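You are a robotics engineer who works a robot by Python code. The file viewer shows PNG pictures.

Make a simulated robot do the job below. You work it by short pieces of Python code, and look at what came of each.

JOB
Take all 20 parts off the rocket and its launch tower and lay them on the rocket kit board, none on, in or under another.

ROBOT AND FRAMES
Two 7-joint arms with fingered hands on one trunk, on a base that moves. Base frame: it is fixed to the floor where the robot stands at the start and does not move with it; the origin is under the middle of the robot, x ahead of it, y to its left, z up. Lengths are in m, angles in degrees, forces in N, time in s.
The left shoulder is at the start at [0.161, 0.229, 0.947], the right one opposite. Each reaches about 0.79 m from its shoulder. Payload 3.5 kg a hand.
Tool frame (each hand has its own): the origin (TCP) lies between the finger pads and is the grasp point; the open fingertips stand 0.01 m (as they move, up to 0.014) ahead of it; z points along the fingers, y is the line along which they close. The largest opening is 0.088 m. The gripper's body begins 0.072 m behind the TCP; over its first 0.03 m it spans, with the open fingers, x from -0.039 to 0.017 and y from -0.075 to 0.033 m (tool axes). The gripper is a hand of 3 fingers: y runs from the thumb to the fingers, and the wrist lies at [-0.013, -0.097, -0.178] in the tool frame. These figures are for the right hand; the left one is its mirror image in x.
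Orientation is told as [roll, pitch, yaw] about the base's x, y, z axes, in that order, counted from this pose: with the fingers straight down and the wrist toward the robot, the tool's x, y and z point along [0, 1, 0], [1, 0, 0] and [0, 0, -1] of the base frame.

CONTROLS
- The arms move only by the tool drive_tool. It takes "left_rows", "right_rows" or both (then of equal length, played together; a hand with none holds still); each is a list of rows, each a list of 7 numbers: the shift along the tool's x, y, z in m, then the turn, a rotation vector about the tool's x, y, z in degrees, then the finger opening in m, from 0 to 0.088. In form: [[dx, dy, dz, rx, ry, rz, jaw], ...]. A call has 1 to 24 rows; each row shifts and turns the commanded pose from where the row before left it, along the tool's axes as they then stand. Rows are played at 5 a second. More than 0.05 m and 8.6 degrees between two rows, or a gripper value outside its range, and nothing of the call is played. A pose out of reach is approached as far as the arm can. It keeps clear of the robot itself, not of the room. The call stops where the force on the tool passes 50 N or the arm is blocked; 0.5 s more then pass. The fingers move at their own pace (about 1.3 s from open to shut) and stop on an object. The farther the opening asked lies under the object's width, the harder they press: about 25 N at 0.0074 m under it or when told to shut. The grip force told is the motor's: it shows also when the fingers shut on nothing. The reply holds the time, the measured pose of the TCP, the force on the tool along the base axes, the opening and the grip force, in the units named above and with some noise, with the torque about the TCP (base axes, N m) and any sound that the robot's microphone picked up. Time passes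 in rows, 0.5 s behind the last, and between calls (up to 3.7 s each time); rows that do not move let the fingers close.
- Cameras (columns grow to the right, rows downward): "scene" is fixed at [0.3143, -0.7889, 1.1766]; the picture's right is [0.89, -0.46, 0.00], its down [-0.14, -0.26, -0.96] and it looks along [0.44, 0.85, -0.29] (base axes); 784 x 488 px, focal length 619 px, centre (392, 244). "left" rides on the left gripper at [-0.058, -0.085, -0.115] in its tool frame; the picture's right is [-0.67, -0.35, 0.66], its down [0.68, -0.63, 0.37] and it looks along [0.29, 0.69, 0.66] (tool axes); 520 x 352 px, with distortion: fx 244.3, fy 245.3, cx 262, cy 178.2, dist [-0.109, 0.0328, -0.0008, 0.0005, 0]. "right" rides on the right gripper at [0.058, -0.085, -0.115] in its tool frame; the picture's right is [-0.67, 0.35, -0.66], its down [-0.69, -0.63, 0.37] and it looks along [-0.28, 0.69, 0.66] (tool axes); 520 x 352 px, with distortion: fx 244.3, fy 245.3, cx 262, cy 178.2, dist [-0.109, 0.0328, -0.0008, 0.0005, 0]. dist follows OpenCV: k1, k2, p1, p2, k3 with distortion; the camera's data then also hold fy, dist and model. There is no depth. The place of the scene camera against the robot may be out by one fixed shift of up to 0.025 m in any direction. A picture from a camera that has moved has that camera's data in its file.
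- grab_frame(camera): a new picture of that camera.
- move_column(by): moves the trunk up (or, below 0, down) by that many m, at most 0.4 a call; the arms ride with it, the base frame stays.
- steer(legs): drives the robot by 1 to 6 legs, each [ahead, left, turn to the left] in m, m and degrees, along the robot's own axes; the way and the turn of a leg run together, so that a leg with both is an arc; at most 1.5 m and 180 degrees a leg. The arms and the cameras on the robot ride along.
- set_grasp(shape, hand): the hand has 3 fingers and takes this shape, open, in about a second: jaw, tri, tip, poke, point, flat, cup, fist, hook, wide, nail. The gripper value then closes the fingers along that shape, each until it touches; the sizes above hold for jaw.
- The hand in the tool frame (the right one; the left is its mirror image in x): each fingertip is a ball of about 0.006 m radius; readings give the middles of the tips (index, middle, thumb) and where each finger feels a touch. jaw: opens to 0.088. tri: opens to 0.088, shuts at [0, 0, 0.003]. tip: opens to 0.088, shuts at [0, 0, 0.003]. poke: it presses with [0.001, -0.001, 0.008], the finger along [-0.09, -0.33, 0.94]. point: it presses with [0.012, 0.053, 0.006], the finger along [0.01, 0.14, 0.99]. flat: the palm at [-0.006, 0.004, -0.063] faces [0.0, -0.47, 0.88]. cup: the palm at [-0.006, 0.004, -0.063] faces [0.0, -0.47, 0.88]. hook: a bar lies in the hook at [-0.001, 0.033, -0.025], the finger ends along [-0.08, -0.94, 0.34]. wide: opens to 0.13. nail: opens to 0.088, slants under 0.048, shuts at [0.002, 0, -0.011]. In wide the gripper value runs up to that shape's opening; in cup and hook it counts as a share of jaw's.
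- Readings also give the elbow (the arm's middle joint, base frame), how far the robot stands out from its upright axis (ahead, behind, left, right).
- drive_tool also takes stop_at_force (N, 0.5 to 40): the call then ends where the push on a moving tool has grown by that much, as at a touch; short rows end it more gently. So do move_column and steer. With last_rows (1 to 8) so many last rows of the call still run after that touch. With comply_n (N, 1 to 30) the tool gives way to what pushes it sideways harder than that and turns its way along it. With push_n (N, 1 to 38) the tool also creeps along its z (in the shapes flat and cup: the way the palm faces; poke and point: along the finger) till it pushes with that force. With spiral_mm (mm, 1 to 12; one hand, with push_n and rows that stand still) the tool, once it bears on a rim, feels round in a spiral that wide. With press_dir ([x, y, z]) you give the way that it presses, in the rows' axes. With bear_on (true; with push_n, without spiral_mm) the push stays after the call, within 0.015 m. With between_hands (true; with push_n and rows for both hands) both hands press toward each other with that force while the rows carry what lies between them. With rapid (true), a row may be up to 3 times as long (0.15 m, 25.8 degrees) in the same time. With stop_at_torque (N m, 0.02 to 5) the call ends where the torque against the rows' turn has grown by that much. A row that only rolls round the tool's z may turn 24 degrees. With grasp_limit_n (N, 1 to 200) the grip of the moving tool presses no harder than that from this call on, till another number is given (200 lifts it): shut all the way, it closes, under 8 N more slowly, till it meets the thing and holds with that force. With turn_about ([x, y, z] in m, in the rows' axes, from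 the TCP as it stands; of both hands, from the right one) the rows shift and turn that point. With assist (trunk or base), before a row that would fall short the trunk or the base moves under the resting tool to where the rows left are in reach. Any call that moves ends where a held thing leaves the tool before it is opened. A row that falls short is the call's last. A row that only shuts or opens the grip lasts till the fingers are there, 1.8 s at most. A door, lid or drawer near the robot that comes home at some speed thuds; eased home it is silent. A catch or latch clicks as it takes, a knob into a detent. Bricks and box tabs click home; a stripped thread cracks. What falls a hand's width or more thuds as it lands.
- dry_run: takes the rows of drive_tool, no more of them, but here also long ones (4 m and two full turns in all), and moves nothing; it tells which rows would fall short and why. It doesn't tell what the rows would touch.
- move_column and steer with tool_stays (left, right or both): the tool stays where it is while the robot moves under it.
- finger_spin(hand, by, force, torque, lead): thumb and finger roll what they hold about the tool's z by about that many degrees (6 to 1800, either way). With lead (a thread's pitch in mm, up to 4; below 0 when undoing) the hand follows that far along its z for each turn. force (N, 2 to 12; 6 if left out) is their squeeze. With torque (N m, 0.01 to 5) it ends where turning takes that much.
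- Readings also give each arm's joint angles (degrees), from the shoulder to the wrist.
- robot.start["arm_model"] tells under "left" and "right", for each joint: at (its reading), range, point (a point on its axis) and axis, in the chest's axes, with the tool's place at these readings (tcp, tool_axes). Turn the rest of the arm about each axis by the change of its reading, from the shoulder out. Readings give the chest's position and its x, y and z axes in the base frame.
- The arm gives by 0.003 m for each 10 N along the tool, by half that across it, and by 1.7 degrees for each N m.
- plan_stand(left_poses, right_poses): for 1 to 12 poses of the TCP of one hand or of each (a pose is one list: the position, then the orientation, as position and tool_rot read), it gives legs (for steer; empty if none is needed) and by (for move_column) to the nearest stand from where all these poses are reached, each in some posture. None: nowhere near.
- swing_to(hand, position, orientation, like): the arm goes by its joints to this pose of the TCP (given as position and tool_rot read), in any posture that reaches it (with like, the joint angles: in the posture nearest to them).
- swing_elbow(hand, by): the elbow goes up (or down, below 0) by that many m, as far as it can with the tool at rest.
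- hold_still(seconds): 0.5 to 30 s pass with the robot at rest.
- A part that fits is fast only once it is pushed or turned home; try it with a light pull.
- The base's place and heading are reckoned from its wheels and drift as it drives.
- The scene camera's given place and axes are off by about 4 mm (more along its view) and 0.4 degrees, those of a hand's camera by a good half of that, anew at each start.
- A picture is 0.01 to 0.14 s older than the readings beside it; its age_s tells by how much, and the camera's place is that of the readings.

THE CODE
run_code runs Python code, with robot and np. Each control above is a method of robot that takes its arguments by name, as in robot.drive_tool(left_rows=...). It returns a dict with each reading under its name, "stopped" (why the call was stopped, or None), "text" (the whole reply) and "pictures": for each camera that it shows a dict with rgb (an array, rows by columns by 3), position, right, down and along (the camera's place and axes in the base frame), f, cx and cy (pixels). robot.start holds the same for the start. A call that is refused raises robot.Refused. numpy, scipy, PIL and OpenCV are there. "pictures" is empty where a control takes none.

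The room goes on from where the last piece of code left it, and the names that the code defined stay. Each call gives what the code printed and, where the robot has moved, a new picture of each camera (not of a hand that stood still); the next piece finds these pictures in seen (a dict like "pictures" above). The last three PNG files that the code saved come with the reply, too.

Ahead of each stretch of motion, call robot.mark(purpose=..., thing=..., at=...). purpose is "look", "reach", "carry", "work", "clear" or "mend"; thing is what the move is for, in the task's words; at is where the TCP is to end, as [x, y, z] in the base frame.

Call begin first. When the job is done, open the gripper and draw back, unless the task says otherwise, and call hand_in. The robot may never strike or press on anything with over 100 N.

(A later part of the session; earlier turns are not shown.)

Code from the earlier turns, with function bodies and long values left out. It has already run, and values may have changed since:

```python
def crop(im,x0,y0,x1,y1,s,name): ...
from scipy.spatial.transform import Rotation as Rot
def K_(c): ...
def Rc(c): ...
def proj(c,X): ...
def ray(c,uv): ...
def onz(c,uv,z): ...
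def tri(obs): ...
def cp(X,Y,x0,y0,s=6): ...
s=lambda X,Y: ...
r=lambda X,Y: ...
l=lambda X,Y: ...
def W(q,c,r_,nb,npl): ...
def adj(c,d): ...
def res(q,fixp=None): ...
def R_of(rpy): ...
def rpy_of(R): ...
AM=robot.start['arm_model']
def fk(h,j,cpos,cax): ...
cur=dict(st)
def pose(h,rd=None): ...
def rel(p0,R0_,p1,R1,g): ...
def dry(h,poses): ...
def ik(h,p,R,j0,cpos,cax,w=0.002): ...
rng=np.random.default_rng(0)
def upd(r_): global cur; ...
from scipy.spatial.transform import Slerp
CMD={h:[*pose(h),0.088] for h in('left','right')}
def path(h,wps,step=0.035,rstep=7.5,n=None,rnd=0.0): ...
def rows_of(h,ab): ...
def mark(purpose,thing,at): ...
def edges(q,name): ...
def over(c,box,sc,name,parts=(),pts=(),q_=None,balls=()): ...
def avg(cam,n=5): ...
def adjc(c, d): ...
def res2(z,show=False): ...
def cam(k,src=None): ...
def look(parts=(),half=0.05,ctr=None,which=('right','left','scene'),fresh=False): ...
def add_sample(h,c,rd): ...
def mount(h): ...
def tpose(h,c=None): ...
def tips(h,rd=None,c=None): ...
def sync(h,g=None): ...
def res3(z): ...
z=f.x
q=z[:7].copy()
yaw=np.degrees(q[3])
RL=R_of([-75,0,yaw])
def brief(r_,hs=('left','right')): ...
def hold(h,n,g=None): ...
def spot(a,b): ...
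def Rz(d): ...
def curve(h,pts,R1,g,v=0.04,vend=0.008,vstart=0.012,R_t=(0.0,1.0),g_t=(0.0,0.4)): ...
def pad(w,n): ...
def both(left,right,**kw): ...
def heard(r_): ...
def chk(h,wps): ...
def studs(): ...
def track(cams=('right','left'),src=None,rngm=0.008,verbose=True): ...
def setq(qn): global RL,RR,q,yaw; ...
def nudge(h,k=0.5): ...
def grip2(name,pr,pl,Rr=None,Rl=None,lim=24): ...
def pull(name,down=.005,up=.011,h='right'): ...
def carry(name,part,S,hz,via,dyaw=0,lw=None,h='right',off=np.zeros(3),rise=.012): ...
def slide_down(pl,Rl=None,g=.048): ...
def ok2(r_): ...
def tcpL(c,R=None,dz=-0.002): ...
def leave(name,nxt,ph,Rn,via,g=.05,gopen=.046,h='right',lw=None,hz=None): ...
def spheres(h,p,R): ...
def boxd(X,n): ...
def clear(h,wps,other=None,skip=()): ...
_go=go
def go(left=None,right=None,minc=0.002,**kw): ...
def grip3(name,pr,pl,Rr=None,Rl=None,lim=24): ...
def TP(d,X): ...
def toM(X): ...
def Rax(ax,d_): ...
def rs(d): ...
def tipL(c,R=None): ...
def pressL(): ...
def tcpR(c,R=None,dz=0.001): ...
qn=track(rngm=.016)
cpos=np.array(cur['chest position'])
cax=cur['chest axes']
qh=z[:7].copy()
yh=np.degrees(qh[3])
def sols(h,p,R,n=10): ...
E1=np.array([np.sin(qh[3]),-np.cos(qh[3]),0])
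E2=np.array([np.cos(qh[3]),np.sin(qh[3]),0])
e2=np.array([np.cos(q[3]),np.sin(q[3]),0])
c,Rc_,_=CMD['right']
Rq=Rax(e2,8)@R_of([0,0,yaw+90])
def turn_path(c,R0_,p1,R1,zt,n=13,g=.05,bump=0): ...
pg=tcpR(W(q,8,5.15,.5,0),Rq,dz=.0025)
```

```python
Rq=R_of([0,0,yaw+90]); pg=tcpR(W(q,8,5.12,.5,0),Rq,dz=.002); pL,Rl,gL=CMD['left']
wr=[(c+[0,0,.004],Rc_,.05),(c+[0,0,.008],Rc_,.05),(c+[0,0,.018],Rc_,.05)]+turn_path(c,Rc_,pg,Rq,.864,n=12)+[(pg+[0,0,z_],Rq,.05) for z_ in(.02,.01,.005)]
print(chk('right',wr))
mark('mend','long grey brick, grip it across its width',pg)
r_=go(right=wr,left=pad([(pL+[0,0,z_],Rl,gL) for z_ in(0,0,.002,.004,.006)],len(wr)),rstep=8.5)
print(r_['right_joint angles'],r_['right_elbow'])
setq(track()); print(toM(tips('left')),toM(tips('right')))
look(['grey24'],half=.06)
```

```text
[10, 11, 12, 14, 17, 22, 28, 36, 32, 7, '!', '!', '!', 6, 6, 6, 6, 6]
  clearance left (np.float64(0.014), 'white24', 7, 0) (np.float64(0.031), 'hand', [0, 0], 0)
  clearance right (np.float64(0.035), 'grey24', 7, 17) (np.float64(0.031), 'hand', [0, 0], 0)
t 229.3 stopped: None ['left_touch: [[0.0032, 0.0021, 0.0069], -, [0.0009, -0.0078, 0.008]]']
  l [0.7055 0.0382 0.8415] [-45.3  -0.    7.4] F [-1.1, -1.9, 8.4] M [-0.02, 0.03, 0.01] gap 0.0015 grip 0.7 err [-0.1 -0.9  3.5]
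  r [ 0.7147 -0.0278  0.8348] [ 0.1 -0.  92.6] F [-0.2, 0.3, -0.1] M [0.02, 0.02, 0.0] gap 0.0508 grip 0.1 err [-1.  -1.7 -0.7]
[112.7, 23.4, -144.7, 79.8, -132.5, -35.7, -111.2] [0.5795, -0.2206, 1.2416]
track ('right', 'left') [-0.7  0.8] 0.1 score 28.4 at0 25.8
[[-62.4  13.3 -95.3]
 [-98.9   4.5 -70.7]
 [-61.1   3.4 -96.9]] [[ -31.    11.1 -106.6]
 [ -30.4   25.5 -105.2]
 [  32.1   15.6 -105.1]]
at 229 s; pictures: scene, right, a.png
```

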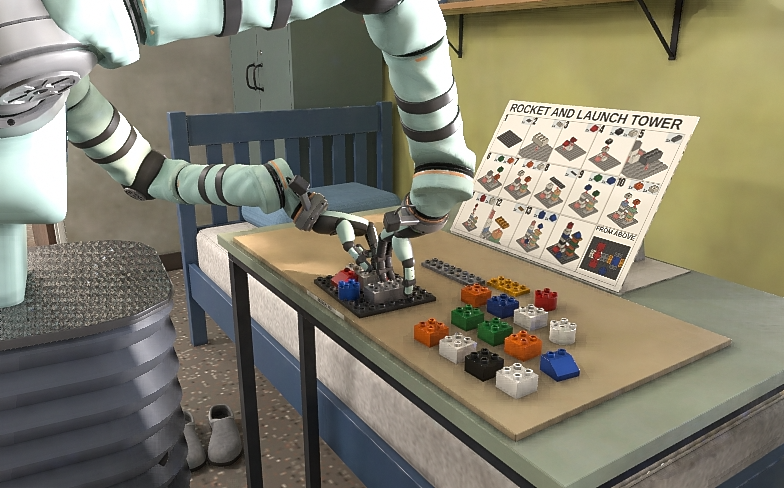

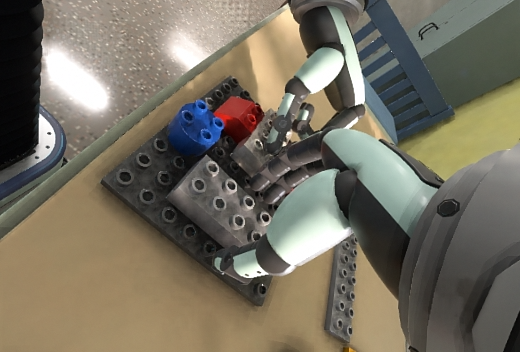

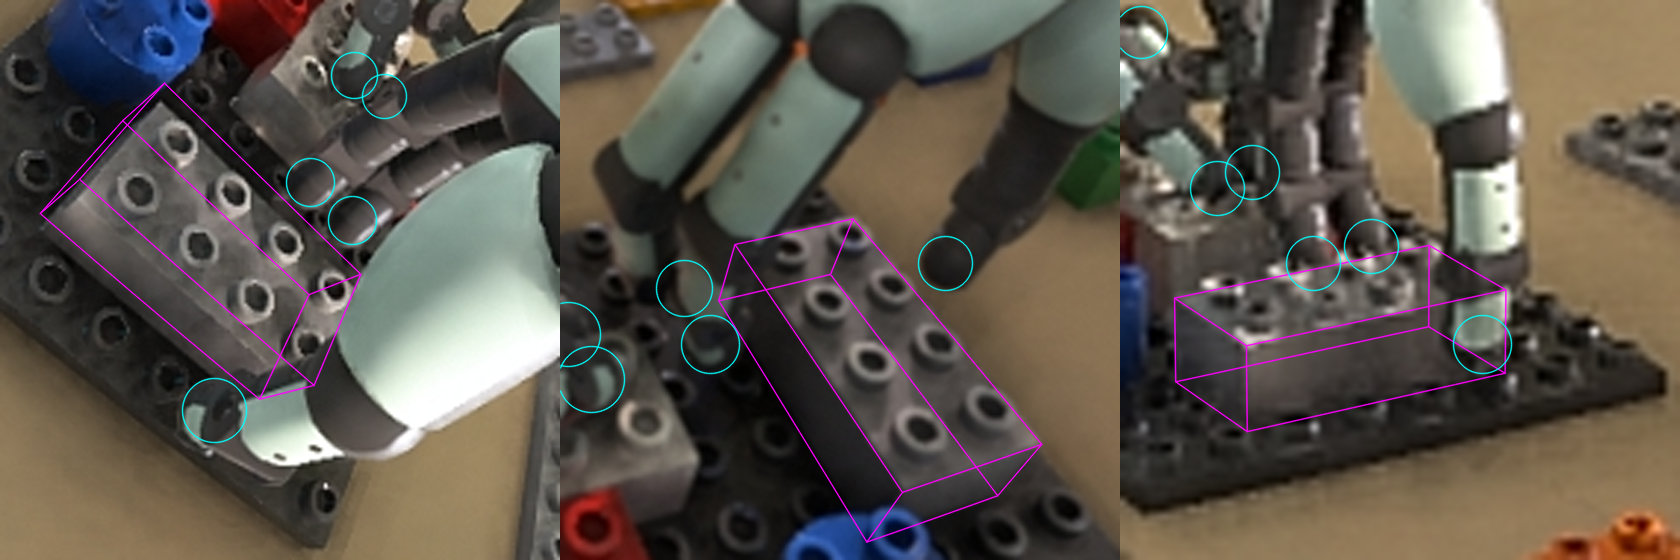

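```python
nudge('right',.7); Rq=R_of([0,0,yaw+90]); pg=tcpR(W(q,8,5.1,.5,0),Rq,dz=.002); pL,Rl,gL=CMD['left']
r_=go(right=[(pg,Rq,.05)]+[(pg,Rq,0)]*4,left=pad([(pL+[0,0,z_],Rl,gL) for z_ in(.004,.009,.013)],5),grasp_limit_n=25)
print(toM(tips('left')),toM(tips('right')))
qa=track(); qb=qa.copy(); qb[:2]=z[:2]+[-.002,0]; qb[3]=z[3]
def xf(p,R,t):
    Rr_=Rz(np.degrees(qb[3]-qa[3])*t); return np.r_[qa[:2]+(qb[:2]-qa[:2])*t,0]+Rr_@(p-np.r_[qa[:2],0]),Rr_@R
if r_['right_finger_gap']>.018 and abs(r_['left_force'][2])<2:
    pR,Rr,_=CMD['right']; pL,Rl,gL=CMD['left']; ts=(.1,.3,.55,.8,.95,1)
    mark('mend','base plate, slide it back to its place',xf(pR,Rr,1)[0])
    r_=go(right=[(*xf(pR,Rr,t),0) for t in ts],left=[(*xf(pL,Rl,t),gL) for t in ts])
    setq(qb); setq(track()); print('base drift',(q[:2]-z[:2])*1000,np.degrees(q[3]-z[3])); print(toM(tips('left')),toM(tips('right')),r_['right_joint angles'])
```

```text
t 230.5 stopped: stopped in row 4 (left hand): the held thing left the tool; the commanded pose is now the measured one ['right_touch: [[0.0051, 0.0137, 0.0038], [-0.0089, 0.0144, 0.0027], [-0.0003, -0.0175, 0.0033]]', 'stopped in row 4 (left hand): the held thing left the tool; the commanded pose is now the measured one']
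  l [0.7056 0.0377 0.8472] [-45.    0.1   7.6] F [0.7, 0.0, 0.0] M [0.01, 0.0, -0.04] gap 0.0007 grip 0.1 err [0. 0. 0.]
  r [ 0.7145 -0.0243  0.832 ] [ 0.1 -0.1 93.1] F [1.1, 0.8, 0.0] M [0.02, -0.01, 0.0] gap 0.0291 grip 0.0 err [0. 0. 0.]
[[-62.4  18.6 -92.3]
 [-98.1   5.1 -66.8]
 [-62.5   2.8 -91.3]] [[ -21.4   10.7 -109. ]
 [ -21.9   25.4 -108.1]
 [  20.4   15.7 -107.4]]
track ('right', 'left') [0.4 1. ] 0.62 score 28.2 at0 19.4
t 232.7 stopped: None ['right_touch: [[0.007, 0.0138, 0.0036], [-0.0093, 0.0138, 0.0027], [0.0003, -0.0177, 0.0029]]']
  l [0.7267 0.0476 0.8476] [-44.9   0.   11.5] F [-0.4, -1.2, 0.2] M [-0.03, 0.0, 0.0] gap 0.0007 grip 0.0 err [-0.5  0.8  0.4]
  r [ 0.7398 -0.0143  0.8318] [ 0.   0.2 96.9] F [-0.3, 0.1, -0.5] M [-0.04, -0.03, 0.01] gap 0.0214 grip 25.0 err [-0.5  0.2 -0.2]
track ('right', 'left') [-1.2  0.9] 0.79 score 27.6 at0 20.0
base drift [-3.15041294  0.94868804] 0.787073927871497
[[-60.6  19.  -91.9]
 [-96.7   6.4 -66.4]
 [-61.1   3.3 -90.9]] [[ -17.1    8.4 -108.3]
 [ -17.2   24.  -107.6]
 [  20.1   14.6 -107.7]] [109.8, 19.8, -144.1, 68.3, -138.0, -44.5, -102.3]
at 233 s; pictures: scene, right, left
```

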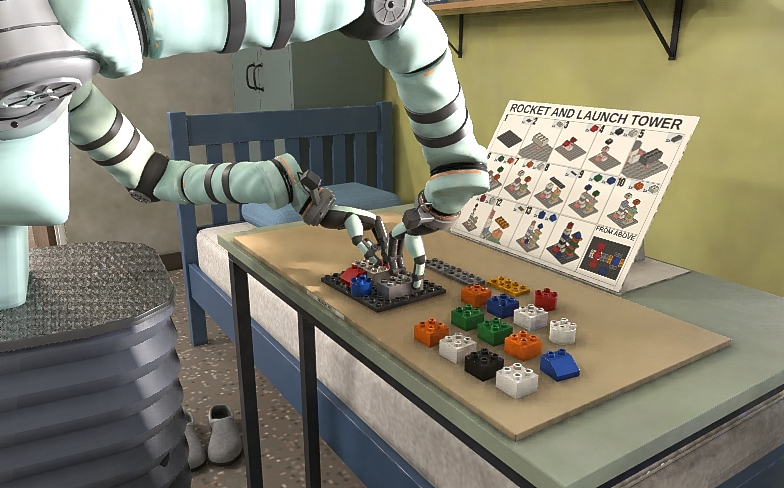

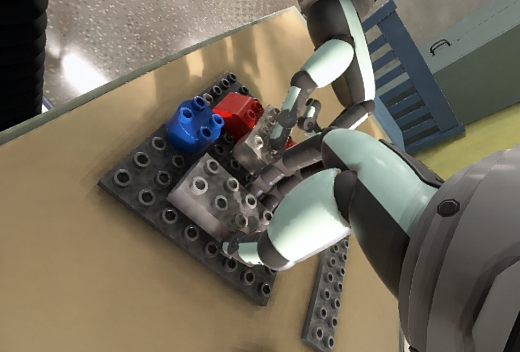

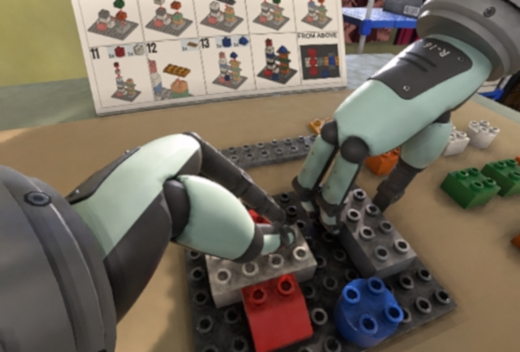

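```python
e1=np.array([np.sin(q[3]),-np.cos(q[3]),0]); e2=np.array([np.cos(q[3]),np.sin(q[3]),0])
nudge('left',.5); pp=pressL()+e2*.0005; c=CMD['left'][0]; gL=.003
mark('work','base plate, hold it down',pp)
r_=go(left=[(c+[0,0,.003],RL,gL),((c+pp)/2+[0,0,.004],RL,gL),(pp+[0,0,.003],RL,gL)]+[(pp-[0,0,z_],RL,gL) for z_ in(0,.003,.007,.011,.014)])
print(toM(tips('left')),toM(tips('right'))); gz=tpose('right')[0][2]
if r_['left_force'][2]>15:
    pR,Rr,_=CMD['right']
    mark('work','long grey brick, pull it off',pR+[0,0,.013])
    r_=go(right=[(pR+[0,0,.008*f_],Rax(e1,3*f_)@Rr,0) for f_ in(.15,.35,.57,.8,1)])
    print(toM(tips('left')),toM(tips('right')))
Pn={k:avg(k,2) for k in('scene',)}
over(cam('scene',Pn),(310,235,450,325),7,'a.png',[])
```

```text
clearance left (np.float64(0.014), 'white24', 7, 7) (np.float64(0.042), 'hand', [7, 7], 0)
t 234.8 stopped: None ['left_touch: [[0.0009, 0.0077, 0.0047], -, [-0.0004, -0.0114, 0.0074]]', 'right_touch: [[0.0066, 0.0139, 0.0041], [-0.0085, 0.0138, 0.003], [0.0011, -0.0184, 0.0021]]']
  l [0.715  0.0483 0.8435] [-45.7  -0.2   7.9] F [-1.5, 1.1, 21.5] M [-0.07, 0.01, -0.09] gap 0.0063 grip 5.2 err [-1.2  0.7 10. ]
  r [ 0.7389 -0.0154  0.8309] [-0.   0.1 96.9] F [2.4, -0.7, -3.4] M [0.01, -0.02, -0.01] gap 0.0211 grip 24.4 err [-1.3 -1.  -1.1]
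[[-64.2   5.5 -93.4]
 [-99.6  -3.2 -71. ]
 [-62.7  -9.8 -93.5]] [[ -16.1    7.3 -109.1]
 [ -16.4   23.2 -108.8]
 [  22.5   12.1 -107.9]]
t 236.3 stopped: None ['left_touch: [[0.0021, 0.0073, 0.0034], -, [-0.0014, -0.0096, 0.0098]]', 'right_touch: [[0.0051, 0.0112, 0.0077], [-0.0062, 0.012, 0.0098], [-0.0061, -0.0188, 0.0079]]', 'heard: pop']
  l [0.7136 0.0483 0.8416] [-45.6   0.    7.8] F [-3.3, 0.7, 19.2] M [-0.11, 0.05, -0.16] gap 0.0056 grip 5.5 err [-2.6  0.7  8. ]
  r [ 0.7384 -0.0138  0.8409] [-2.9 -0.4 96.8] F [5.5, 1.7, 1.7] M [0.21, 0.07, -0.17] gap 0.0118 grip 25.1 err [-1.9  0.6  0.9]
[[ -63.1    1.   -94.9]
 [-103.7   -4.6  -69. ]
 [ -63.8  -10.9  -95.4]] [[-11.9  10.5 -99.4]
 [-14.5  22.6 -99.5]
 [ 14.6  15.  -98.3]]
at 236 s; pictures: scene, right, left, a.png
```

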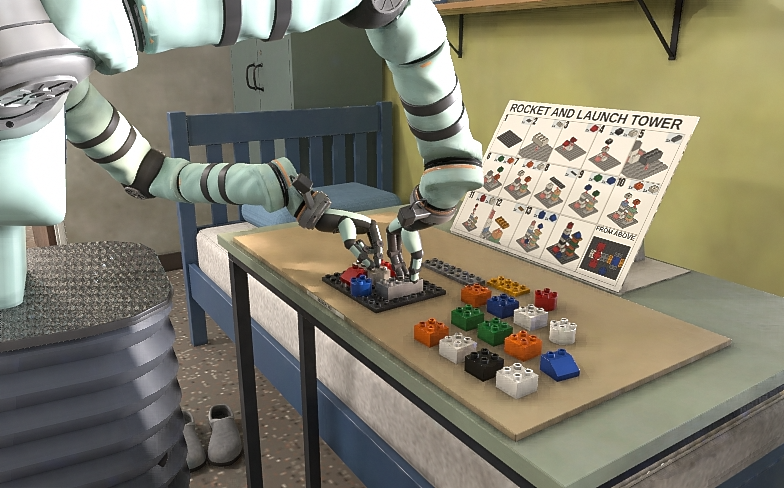

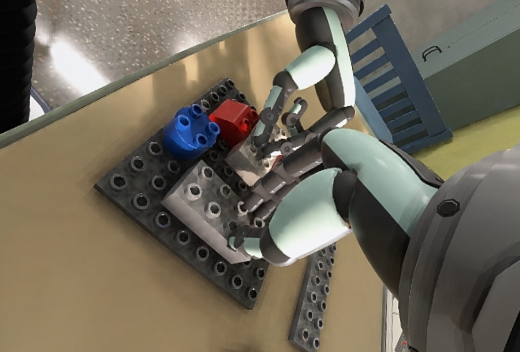

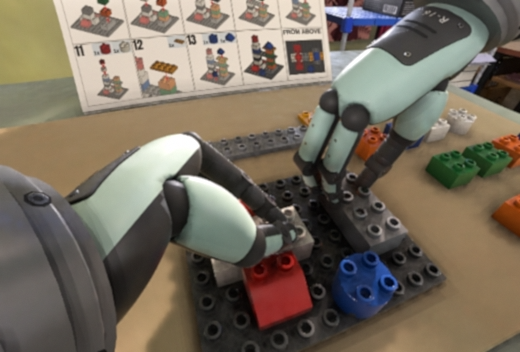

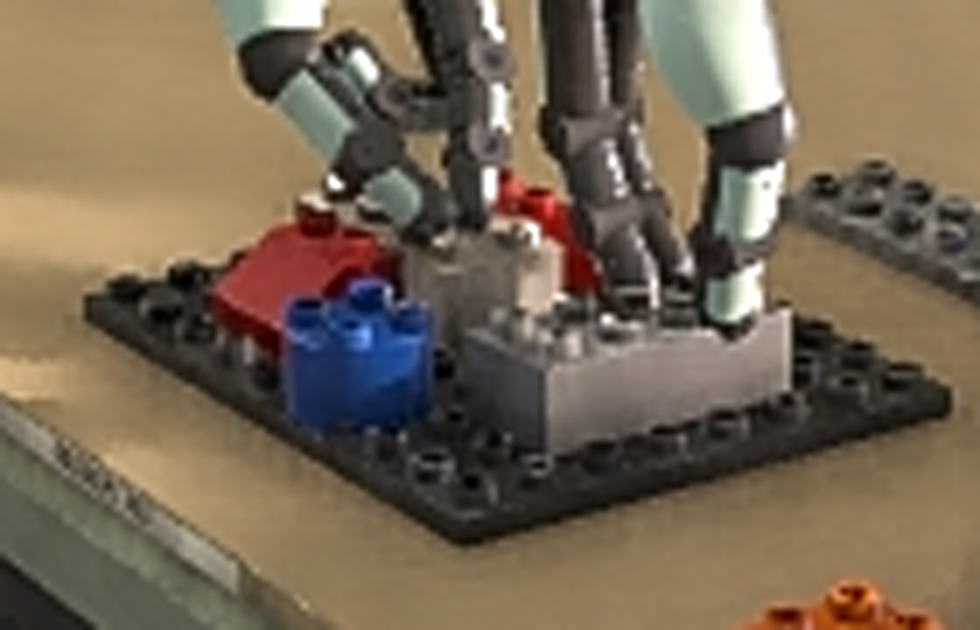

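```python
setq(track()); c,Rc_,_=CMD['right']; Rq=R_of([0,0,yaw+90]); pg=tcpR(W(q,8,4.2,.5,0),Rq,dz=.0018)
mark('mend','long grey brick, grip it again',pg)
pL,Rl,gL=CMD['left']
r_=go(right=[(c,Rc_,.048)]*4+[(c+(pg-c)*t,Rq,.048) for t in(.3,.7,1)],left=pad([(pL+[0,0,z_],Rl,gL) for z_ in(0,0,.001,.002,.003)],7))
setq(track()); print(toM(tips('left')),toM(tips('right')))
look(['grey24'],half=.05)
```

```text
track ('right', 'left') [-2.2  0.2] -0.51 score 27.7 at0 10.3
  clearance left (np.float64(0.014), 'white24', 7, 0) (np.float64(0.045), 'hand', [7, 7], 6)
  clearance right (np.float64(0.03), 'grey24', 7, 6) (np.float64(0.045), 'hand', [7, 7], 6)
t 239.6 stopped: None ['left_touch: [[0.002, 0.0029, 0.006], -, [-0.0015, -0.0076, 0.0079]]', 'right_touch: [-, [-0.0096, 0.0449, -0.0042], -]']
  l [0.7129 0.0472 0.8417] [-45.2   0.    7.9] F [-2.2, 0.8, 10.2] M [-0.06, 0.04, -0.1] gap 0.0056 grip 5.3 err [-3.3 -0.4  5.2]
  r [ 0.7243 -0.0162  0.8301] [-0.3 -0.  97.5] F [0.3, -1.2, 2.2] M [0.1, -0.01, -0.05] gap 0.0474 grip 0.0 err [ 0.1 -1.4 -0.1]
track ('right', 'left') [ 0.3 -1.3] -0.09 score 23.3 at0 18.5
[[ -63.4    0.8  -95.5]
 [-103.3   -4.1  -68.6]
 [ -63.2   -8.6  -93.4]] [[ -31.3   -3.3 -109.6]
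 [ -29.7   12.  -109.3]
 [  29.     2.6 -109.1]]
at 240 s; pictures: scene, right, a.png
```

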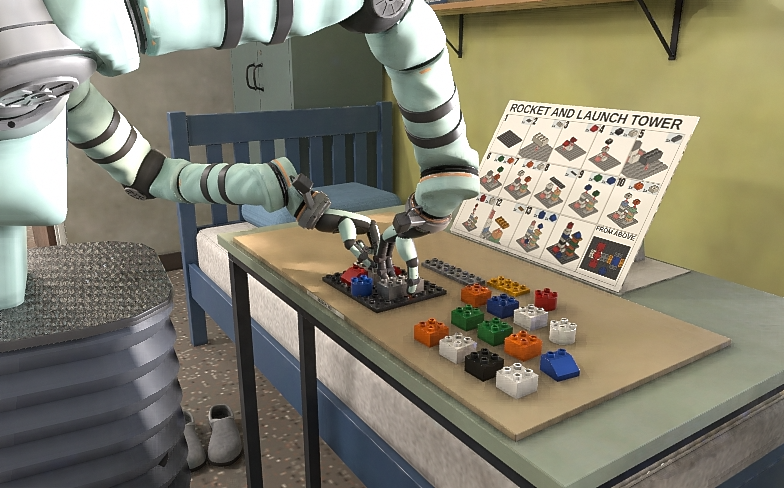

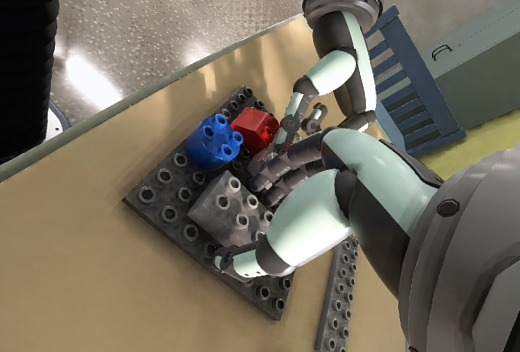

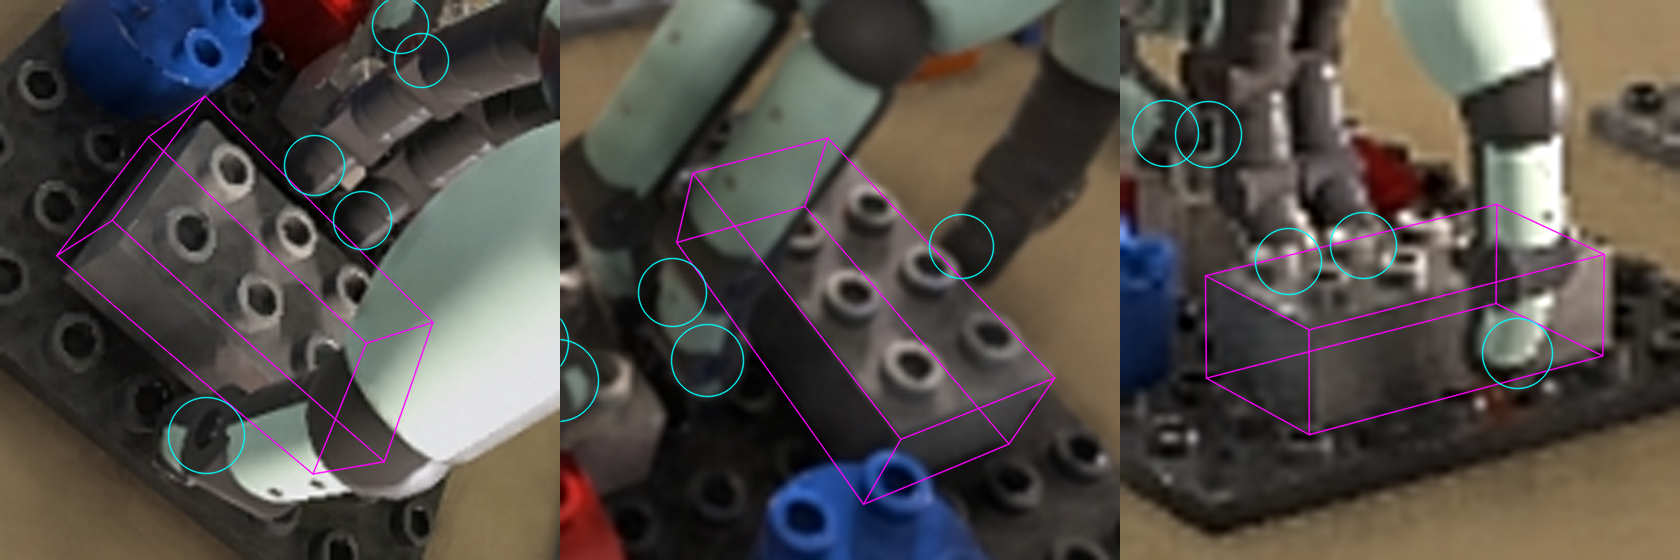

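```python
nudge('right',.6); Rq=R_of([0,0,yaw+90]); pg=tcpR(W(q,8,4.2,.5,0),Rq,dz=.0018); pL,Rl,gL=CMD['left']
r_=go(right=[(pg,Rq,0)]*4,left=pad([(pL-[0,0,z_],Rl,gL) for z_ in(.001,.002,.003)],4),grasp_limit_n=200)
gz=tpose('right')[0][2]; print(toM(tips('right')))
mark('work','long grey brick, lift it off',pg+[0,0,.013])
r_=go(right=[(pg+[0,0,z_],Rq,0) for z_ in(.001,.0025,.005)]); print(toM(tips('right')))
Pn={k:avg(k,2) for k in('scene',)}
over(cam('scene',Pn),(310,235,450,325),7,'a.png',[])
```

```text
t 240.9 stopped: None ['left_touch: [[0.0027, 0.0033, 0.0069], -, [-0.001, -0.0085, 0.0071]]', 'right_touch: [[0.0049, 0.0116, 0.0031], [-0.0087, 0.0125, 0.0029], -]']
  l [0.714  0.0471 0.8419] [-45.6  -0.    7.9] F [-1.9, -1.1, 15.9] M [-0.06, -0.01, 0.0] gap 0.0061 grip 4.7 err [-2.2 -0.5  8.3]
  r [ 0.7209 -0.0164  0.8302] [ 0.1 -0.  97.6] F [-0.9, 1.6, 0.3] M [0.0, -0.01, -0.01] gap 0.0285 grip 16.5 err [-3.6 -0.3 -0. ]
[[ -19.4   -6.8 -110.8]
 [ -19.2    7.6 -109.9]
 [  23.7   -1.4 -108.4]]
t 242.0 stopped: None ['left_touch: [[0.0022, 0.0027, 0.007], -, [-0.0001, -0.0073, 0.0059]]', 'right_touch: [[0.0009, 0.0122, 0.0024], [-0.0091, 0.0119, 0.0032], [-0.0013, -0.0189, 0.0017]]']
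  l [0.7165 0.0475 0.841 ] [-45.4  -0.2   8. ] F [1.7, -0.5, 17.4] M [-0.02, -0.07, 0.03] gap 0.0061 grip 4.6 err [ 0.4 -0.1  7.5]
  r [ 0.7226 -0.0161  0.8316] [ 0.2 -0.1 97.8] F [-0.3, 0.4, -8.7] M [0.02, 0.03, 0.09] gap 0.0191 grip 25.0 err [-1.9 -0.  -3.7]
[[ -16.7   -1.4 -107.6]
 [ -17.4    9.1 -110.2]
 [  17.4    0.8 -106.6]]
at 242 s; pictures: scene, right, a.png
```

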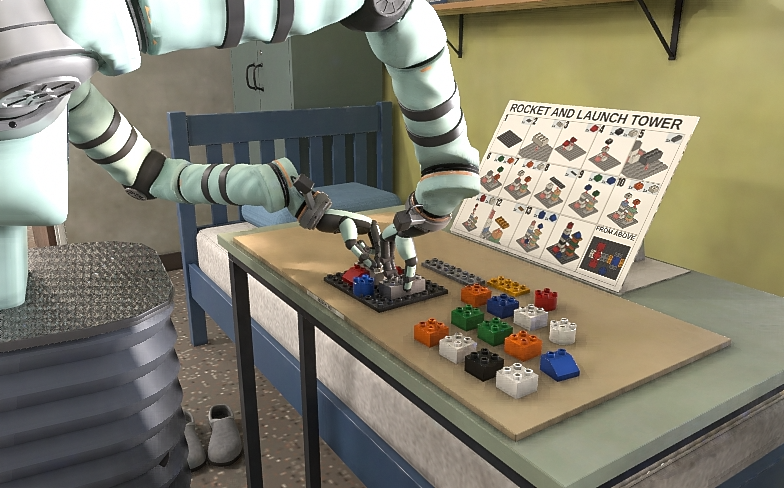

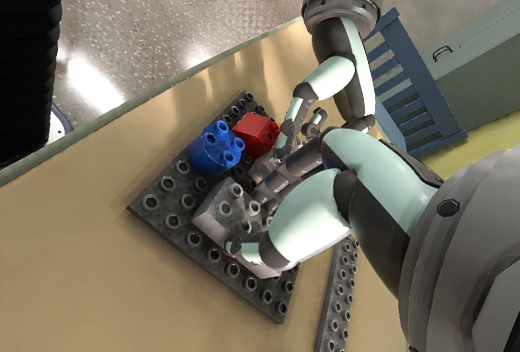

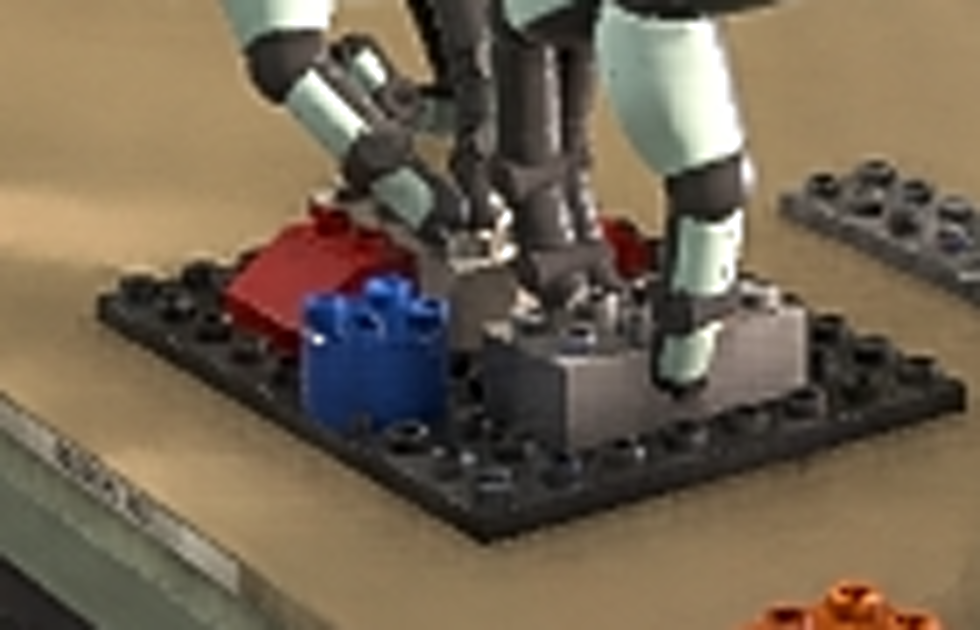

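```python
setq(track()); e1=np.array([np.sin(q[3]),-np.cos(q[3]),0]); e2=np.array([np.cos(q[3]),np.sin(q[3]),0])
pR,Rr,_=CMD['right']; ctr=pR+Rr@np.array([0,-.002,.003])
def rock(a_,dz,dx): return (ctr+Rax(e2,a_)@(pR-ctr)+[0,0,dz]+e1*dx,Rax(e2,a_)@Rr,0)
mark('work','long grey brick, rock it loose',pR)
r_=go(right=[rock(2,-.002,0),rock(5,-.003,.0002),rock(8,-.003,.0005),rock(11,-.0028,.0008)]); print(toM(tips('right')))
Pn={k:avg(k,2) for k in('scene',)}
over(cam('scene',Pn),(310,235,450,325),7,'a.png',['grey24'])
```

```text
track ('right', 'left') [4.4 0.8] 0.54 score 23.9 at0 2.7
t 243.4 stopped: None ['left_touch: [[0.0022, 0.0041, 0.0076], -, [-0.001, -0.0083, 0.008]]', 'right_touch: [[0.0039, 0.0123, 0.0028], [-0.011, 0.0127, 0.0061], [0.0004, -0.0199, 0.0025]]']
  l [0.7161 0.0477 0.8407] [-45.4  -0.2   8.1] F [-0.5, -0.8, 17.2] M [-0.08, -0.01, -0.05] gap 0.006 grip 5.2 err [-0.1  0.1  7.2]
  r [ 0.7243 -0.0178  0.8309] [ -0.1 -10.5  97.5] F [2.4, -0.2, -3.7] M [-0.08, -0.02, -0.01] gap 0.0176 grip 24.9 err [-0.4 -0.3 -1.9]
[[ -14.9   -6.5 -108. ]
 [ -13.6    6.6 -105.8]
 [  19.1   -3.  -111.3]]
at 243 s; pictures: scene, right, a.png
```

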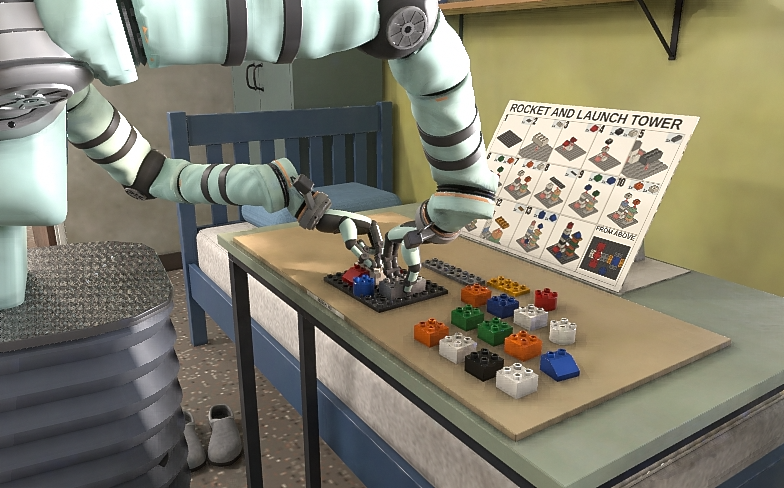

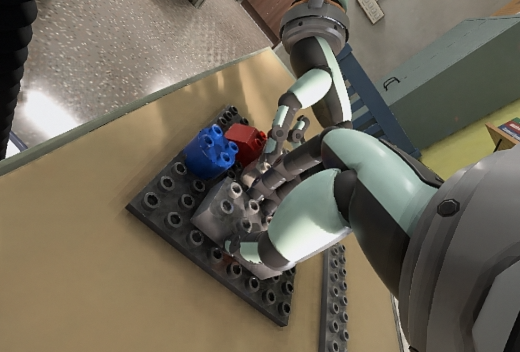

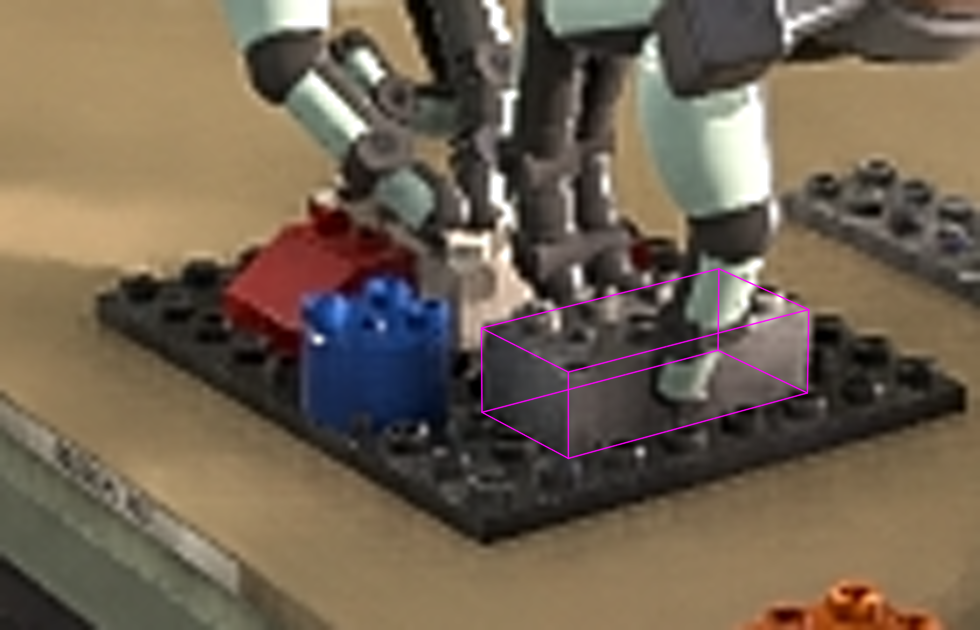

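```python
print(cur['right_fingertips'])
r_=go(right=[rock(8,-.002,.0005),rock(5,-.0005,.0003),rock(4,.001,.0002)]); print(toM(tips('right')),r_['right_fingertips'])
Pn={k:avg(k,2) for k in('scene',)}
over(cam('scene',Pn),(350,255,450,315),10,'a.png',['grey24'])
```

```text
[[0.0035, 0.0143, 0.0047], [-0.0096, 0.0135, 0.0024], [-0.0003, -0.0197, 0.0018]]
t 244.5 stopped: None ['left_touch: [[0.0016, 0.0022, 0.0084], -, [-0.0026, -0.0079, 0.0077]]', 'right_touch: [[0.004, 0.0119, 0.0046], [-0.0124, 0.0116, 0.0067], [-0.0002, -0.0203, 0.0026]]']
  l [0.7161 0.0478 0.8409] [-45.4  -0.2   8. ] F [1.2, -1.7, 16.8] M [-0.12, -0.08, 0.02] gap 0.0049 grip 5.2 err [-0.1  0.1  7.4]
  r [ 0.7239 -0.0169  0.8343] [-0.1 -3.8 97.5] F [1.9, -0.4, -6.7] M [0.0, -0.02, -0.01] gap 0.0168 grip 24.6 err [-0.6 -0.4 -2.1]
[[ -15.5   -6.7 -106.2]
 [ -14.2    6.5 -104.6]
 [  18.7   -3.2 -105.6]] [[0.0035, 0.0143, 0.0047], [-0.0097, 0.0132, 0.003], [-0.0003, -0.0197, 0.0018]]
at 244 s; pictures: scene, right, a.png
```

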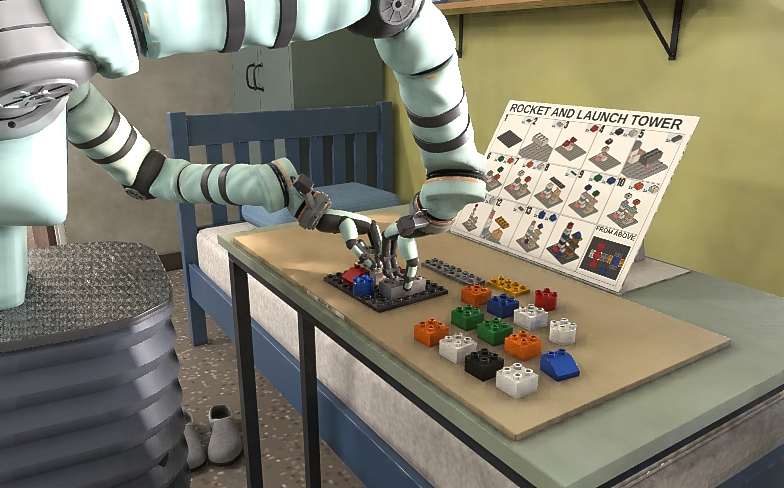

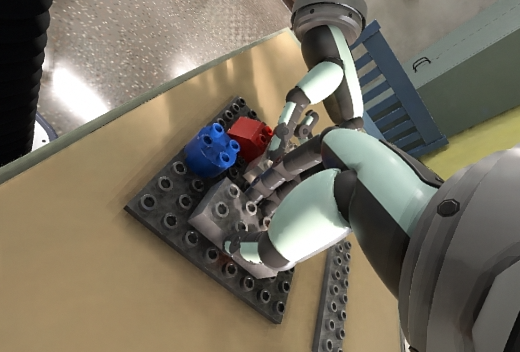

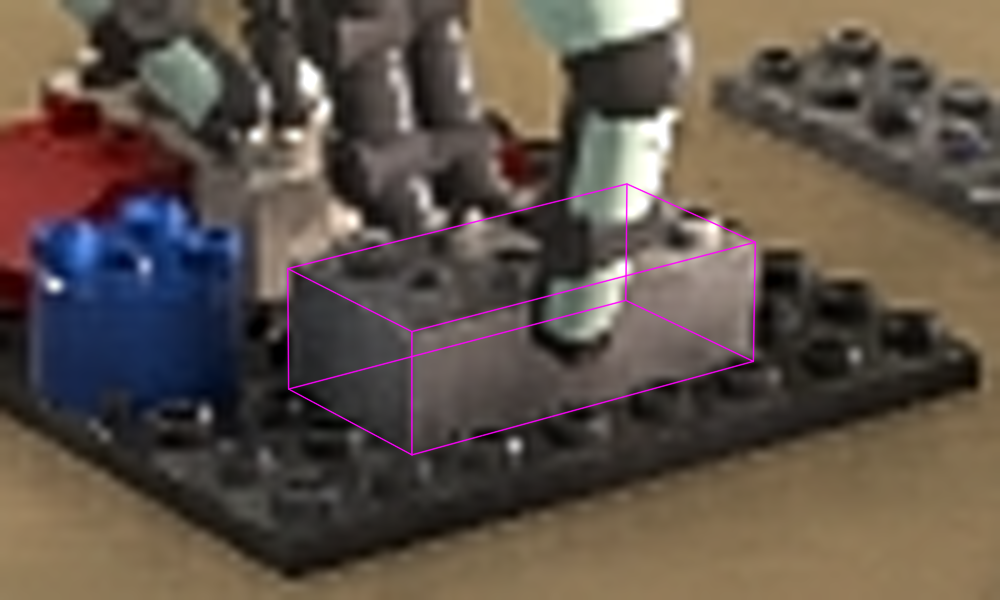

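```python
pR,Rr,_=CMD['right']; pL,Rl,gL=CMD['left']
mark('work','long grey brick, lever it loose',pR-e1*.005)
r_=go(right=[(pR-e1*.005*f_-[0,0,.0005*f_],Rax(e2,-2*f_)@Rr,0) for f_ in(.3,.65,1)],left=[(pL+e1*.003*f_,Rl,gL) for f_ in(.3,.65,1)])
qn=track(); print(toM(tips('right')),toM(tips('left')),r_['right_fingertips'])
Pn={k:avg(k,2) for k in('scene',)}
over(cam('scene',Pn),(350,255,450,315),10,'a.png',['grey24'],q_=qn)
```

```text
t 245.6 stopped: None ['left_touch: [[0.0029, 0.0032, 0.0076], -, [-0.0013, -0.0088, 0.0088]]', 'right_touch: [[0.0012, 0.0088, 0.0031], [-0.0118, 0.0085, 0.0078], [-0.0001, -0.0218, 0.003]]']
  l [0.7162 0.0472 0.8403] [-45.3  -0.2   8. ] F [-0.9, 5.3, 20.7] M [-0.09, -0.01, -0.08] gap 0.0049 grip 4.7 err [-0.4  2.6  6.8]
  r [ 0.7212 -0.0143  0.8326] [ 0.2 -1.9 97.5] F [-1.0, -9.1, -2.8] M [-0.05, -0.05, 0.1] gap 0.0153 grip 24.5 err [-2.6 -2.7 -3.3]
track ('right', 'left') [-0.9  0.4] -0.05 score 25.4 at0 21.5
[[ -16.4   -6.7 -107. ]
 [ -15.2    2.8 -108. ]
 [  18.4   -5.4 -107.4]] [[ -63.1    0.9  -95.7]
 [-103.    -3.7  -69.2]
 [ -61.2  -10.5  -95.7]] [[0.0011, 0.0124, 0.0032], [-0.0084, 0.0113, 0.0041], [-0.0005, -0.0223, 0.0025]]
at 246 s; pictures: scene, a.png
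```

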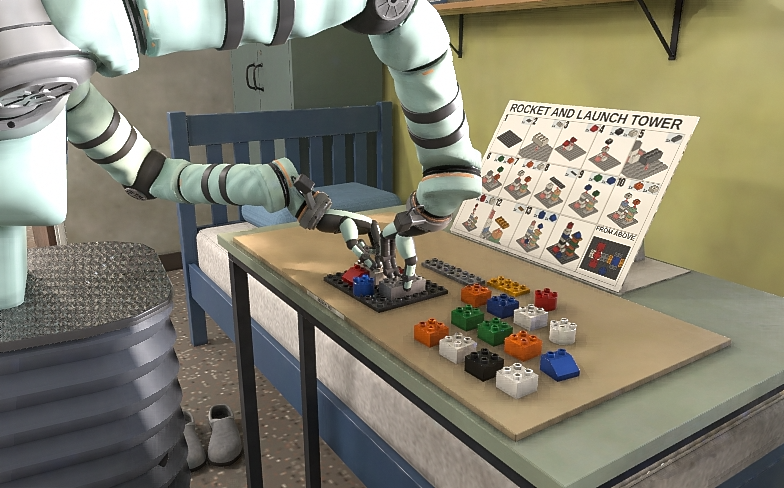

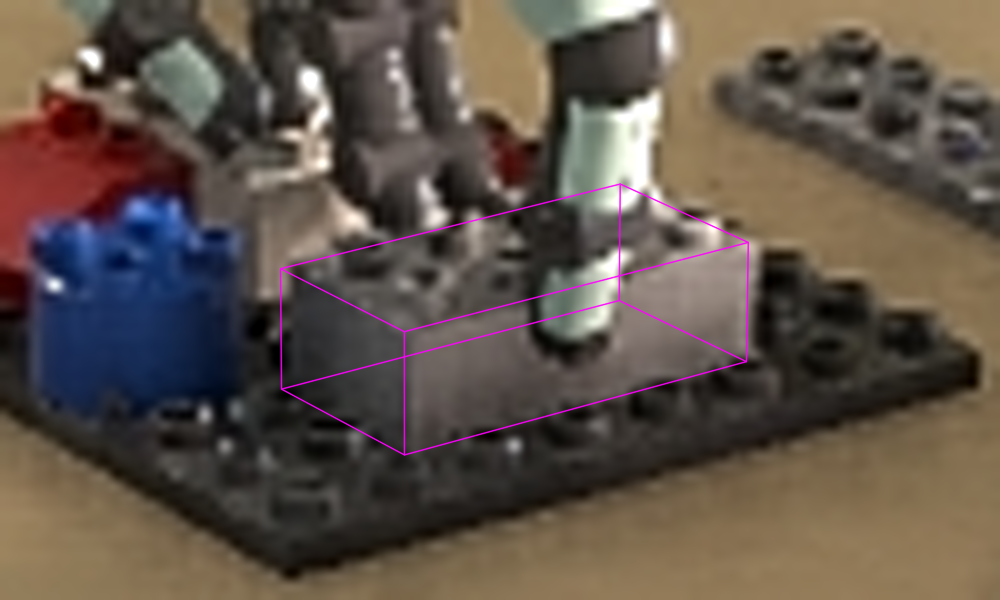

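```python
pR,Rr,_=CMD['right']; pL,Rl,gL=CMD['left']
r_=go(right=[(pR-e1*.005*f_+[0,0,.003*f_],Rr,0) for f_ in(.35,.7,1)],left=[(pL+e1*.002*f_,Rl,gL) for f_ in(.35,.7,1)])
qn=track(); print(toM(tips('right')),toM(tips('left')),r_['right_fingertips'])
Pn={k:avg(k,2) for k in('scene',)}
over(cam('scene',Pn),(350,255,450,315),10,'a.png',['grey24'],q_=qn)
```

```text
t 246.6 stopped: None ['left_touch: [[0.0011, 0.0008, 0.0062], -, [-0.0005, -0.0052, 0.0062]]', 'right_touch: [[0.0004, 0.0081, 0.0034], [-0.0108, 0.0077, 0.0051], [-0.0024, -0.0248, 0.0032]]']
  l [0.7161 0.0447 0.8407] [-45.3  -0.1   8. ] F [-3.8, 7.9, 16.0] M [-0.03, 0.11, -0.09] gap 0.0049 grip 5.1 err [-0.8  2.   7.2]
  r [ 0.7244 -0.0107  0.8341] [ 0.1 -1.7 97.5] F [2.2, -11.6, -6.9] M [-0.06, 0.01, 0.08] gap 0.0138 grip 24.6 err [ 1.3 -4.1 -4.8]
track ('right', 'left') [1.8 1.4] -0.5 score 25.2 at0 4.1
[[ -17.8   -2.6 -104.3]
 [ -16.9    7.6 -105.7]
 [  16.3   -0.  -106.7]] [[ -59.7   -0.7  -95.8]
 [-101.1   -4.1  -66.8]
 [ -59.3   -8.2  -96. ]] [[0.0007, 0.0107, 0.0019], [-0.0095, 0.0098, 0.0032], [-0.0022, -0.0235, 0.0032]]
at 247 s; pictures: scene, right, a.png
```

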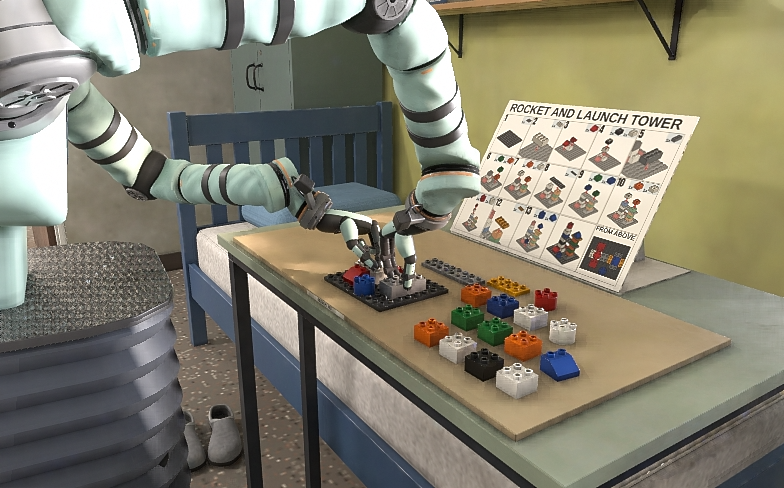

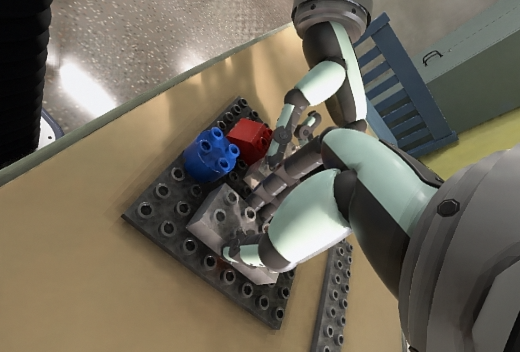

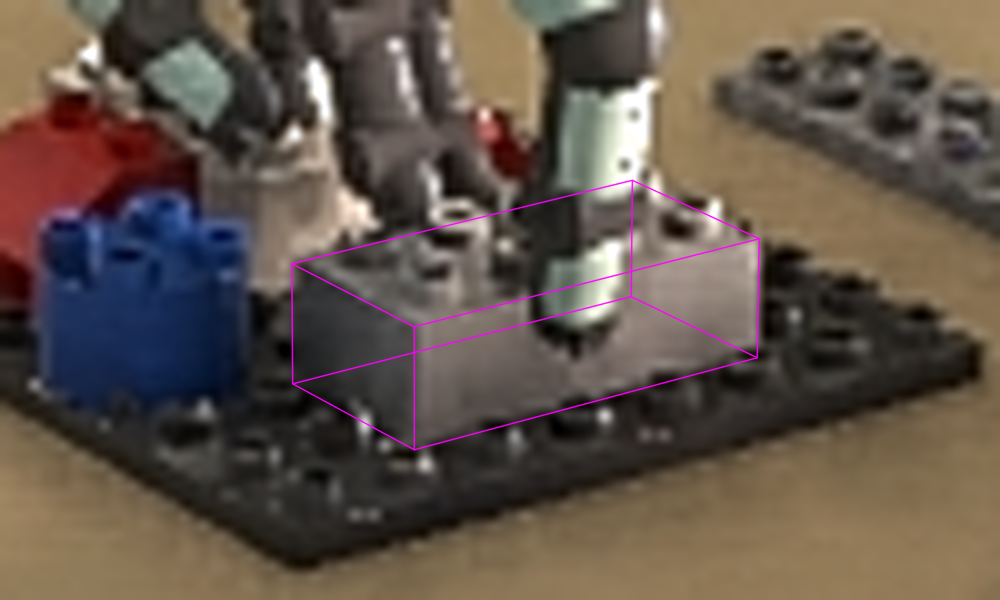

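```python
setq(qn); e1=np.array([np.sin(q[3]),-np.cos(q[3]),0]); e2=np.array([np.cos(q[3]),np.sin(q[3]),0])
pR,Rr,_=CMD['right']; pL,Rl,gL=CMD['left']
Rq=Rax(e2,2)@R_of([0,0,yaw+90]); pg=tcpR(W(q,8,5.2,.5,0),Rq,dz=.0008)
c=tcpR(W(q,8,4.0,.5,0),Rq,dz=.005)
mark('mend','long grey brick, fresh grip at its far end',pg)
r_=go(right=[((pR+c)/2,Rr,0),(c,Rq,0)]+[(c,Rq,.046)]*4+[(c+(pg-c)*t+[0,0,.002*np.sin(np.pi*t)],Rq,.046) for t in(.3,.7,1)],
      left=pad([(pL-e1*.0025,Rl,gL),(pL-e1*.005+[0,0,.001],Rl,gL),(pL-e1*.005+[0,0,.002],Rl,gL)],9),grasp_limit_n=24)
setq(track()); print(toM(tips('left')),toM(tips('right')))
look(['grey24'],half=.05)
```

```text
clearance left (np.float64(0.013), 'white24', 7, 0) (np.float64(0.042), 'hand', [7, 7], 0)
  clearance right (np.float64(0.029), 'grey24', 7, 8) (np.float64(0.042), 'hand', [7, 7], 0)
t 250.6 stopped: None ['left_touch: [[0.0014, 0.0011, 0.006], -, [-0.0009, -0.0054, 0.007]]']
  l [0.7147 0.0468 0.841 ] [-45.4  -0.    8.1] F [-1.7, 1.0, 12.7] M [-0.06, 0.03, 0.01] gap 0.0044 grip 5.0 err [-1.5 -0.9  5.5]
  r [ 0.7456 -0.0107  0.83  ] [ 0.1 -2.  97.4] F [-0.3, -0.3, -0.9] M [0.01, -0.01, -0.01] gap 0.0465 grip 0.0 err [-0.6  1.2  0.6]
track ('right', 'left') [-0.1 -0.9] 0.45 score 24.4 at0 21.8
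[[ -62.6   -3.4  -95.3]
 [-103.    -8.6  -69. ]
 [ -61.9  -10.4  -94.9]] [[ -32.6   12.4 -110.1]
 [ -32.9   26.8 -108.8]
 [  26.1   16.2 -110.1]]
at 251 s; pictures: scene, right, a.png
```

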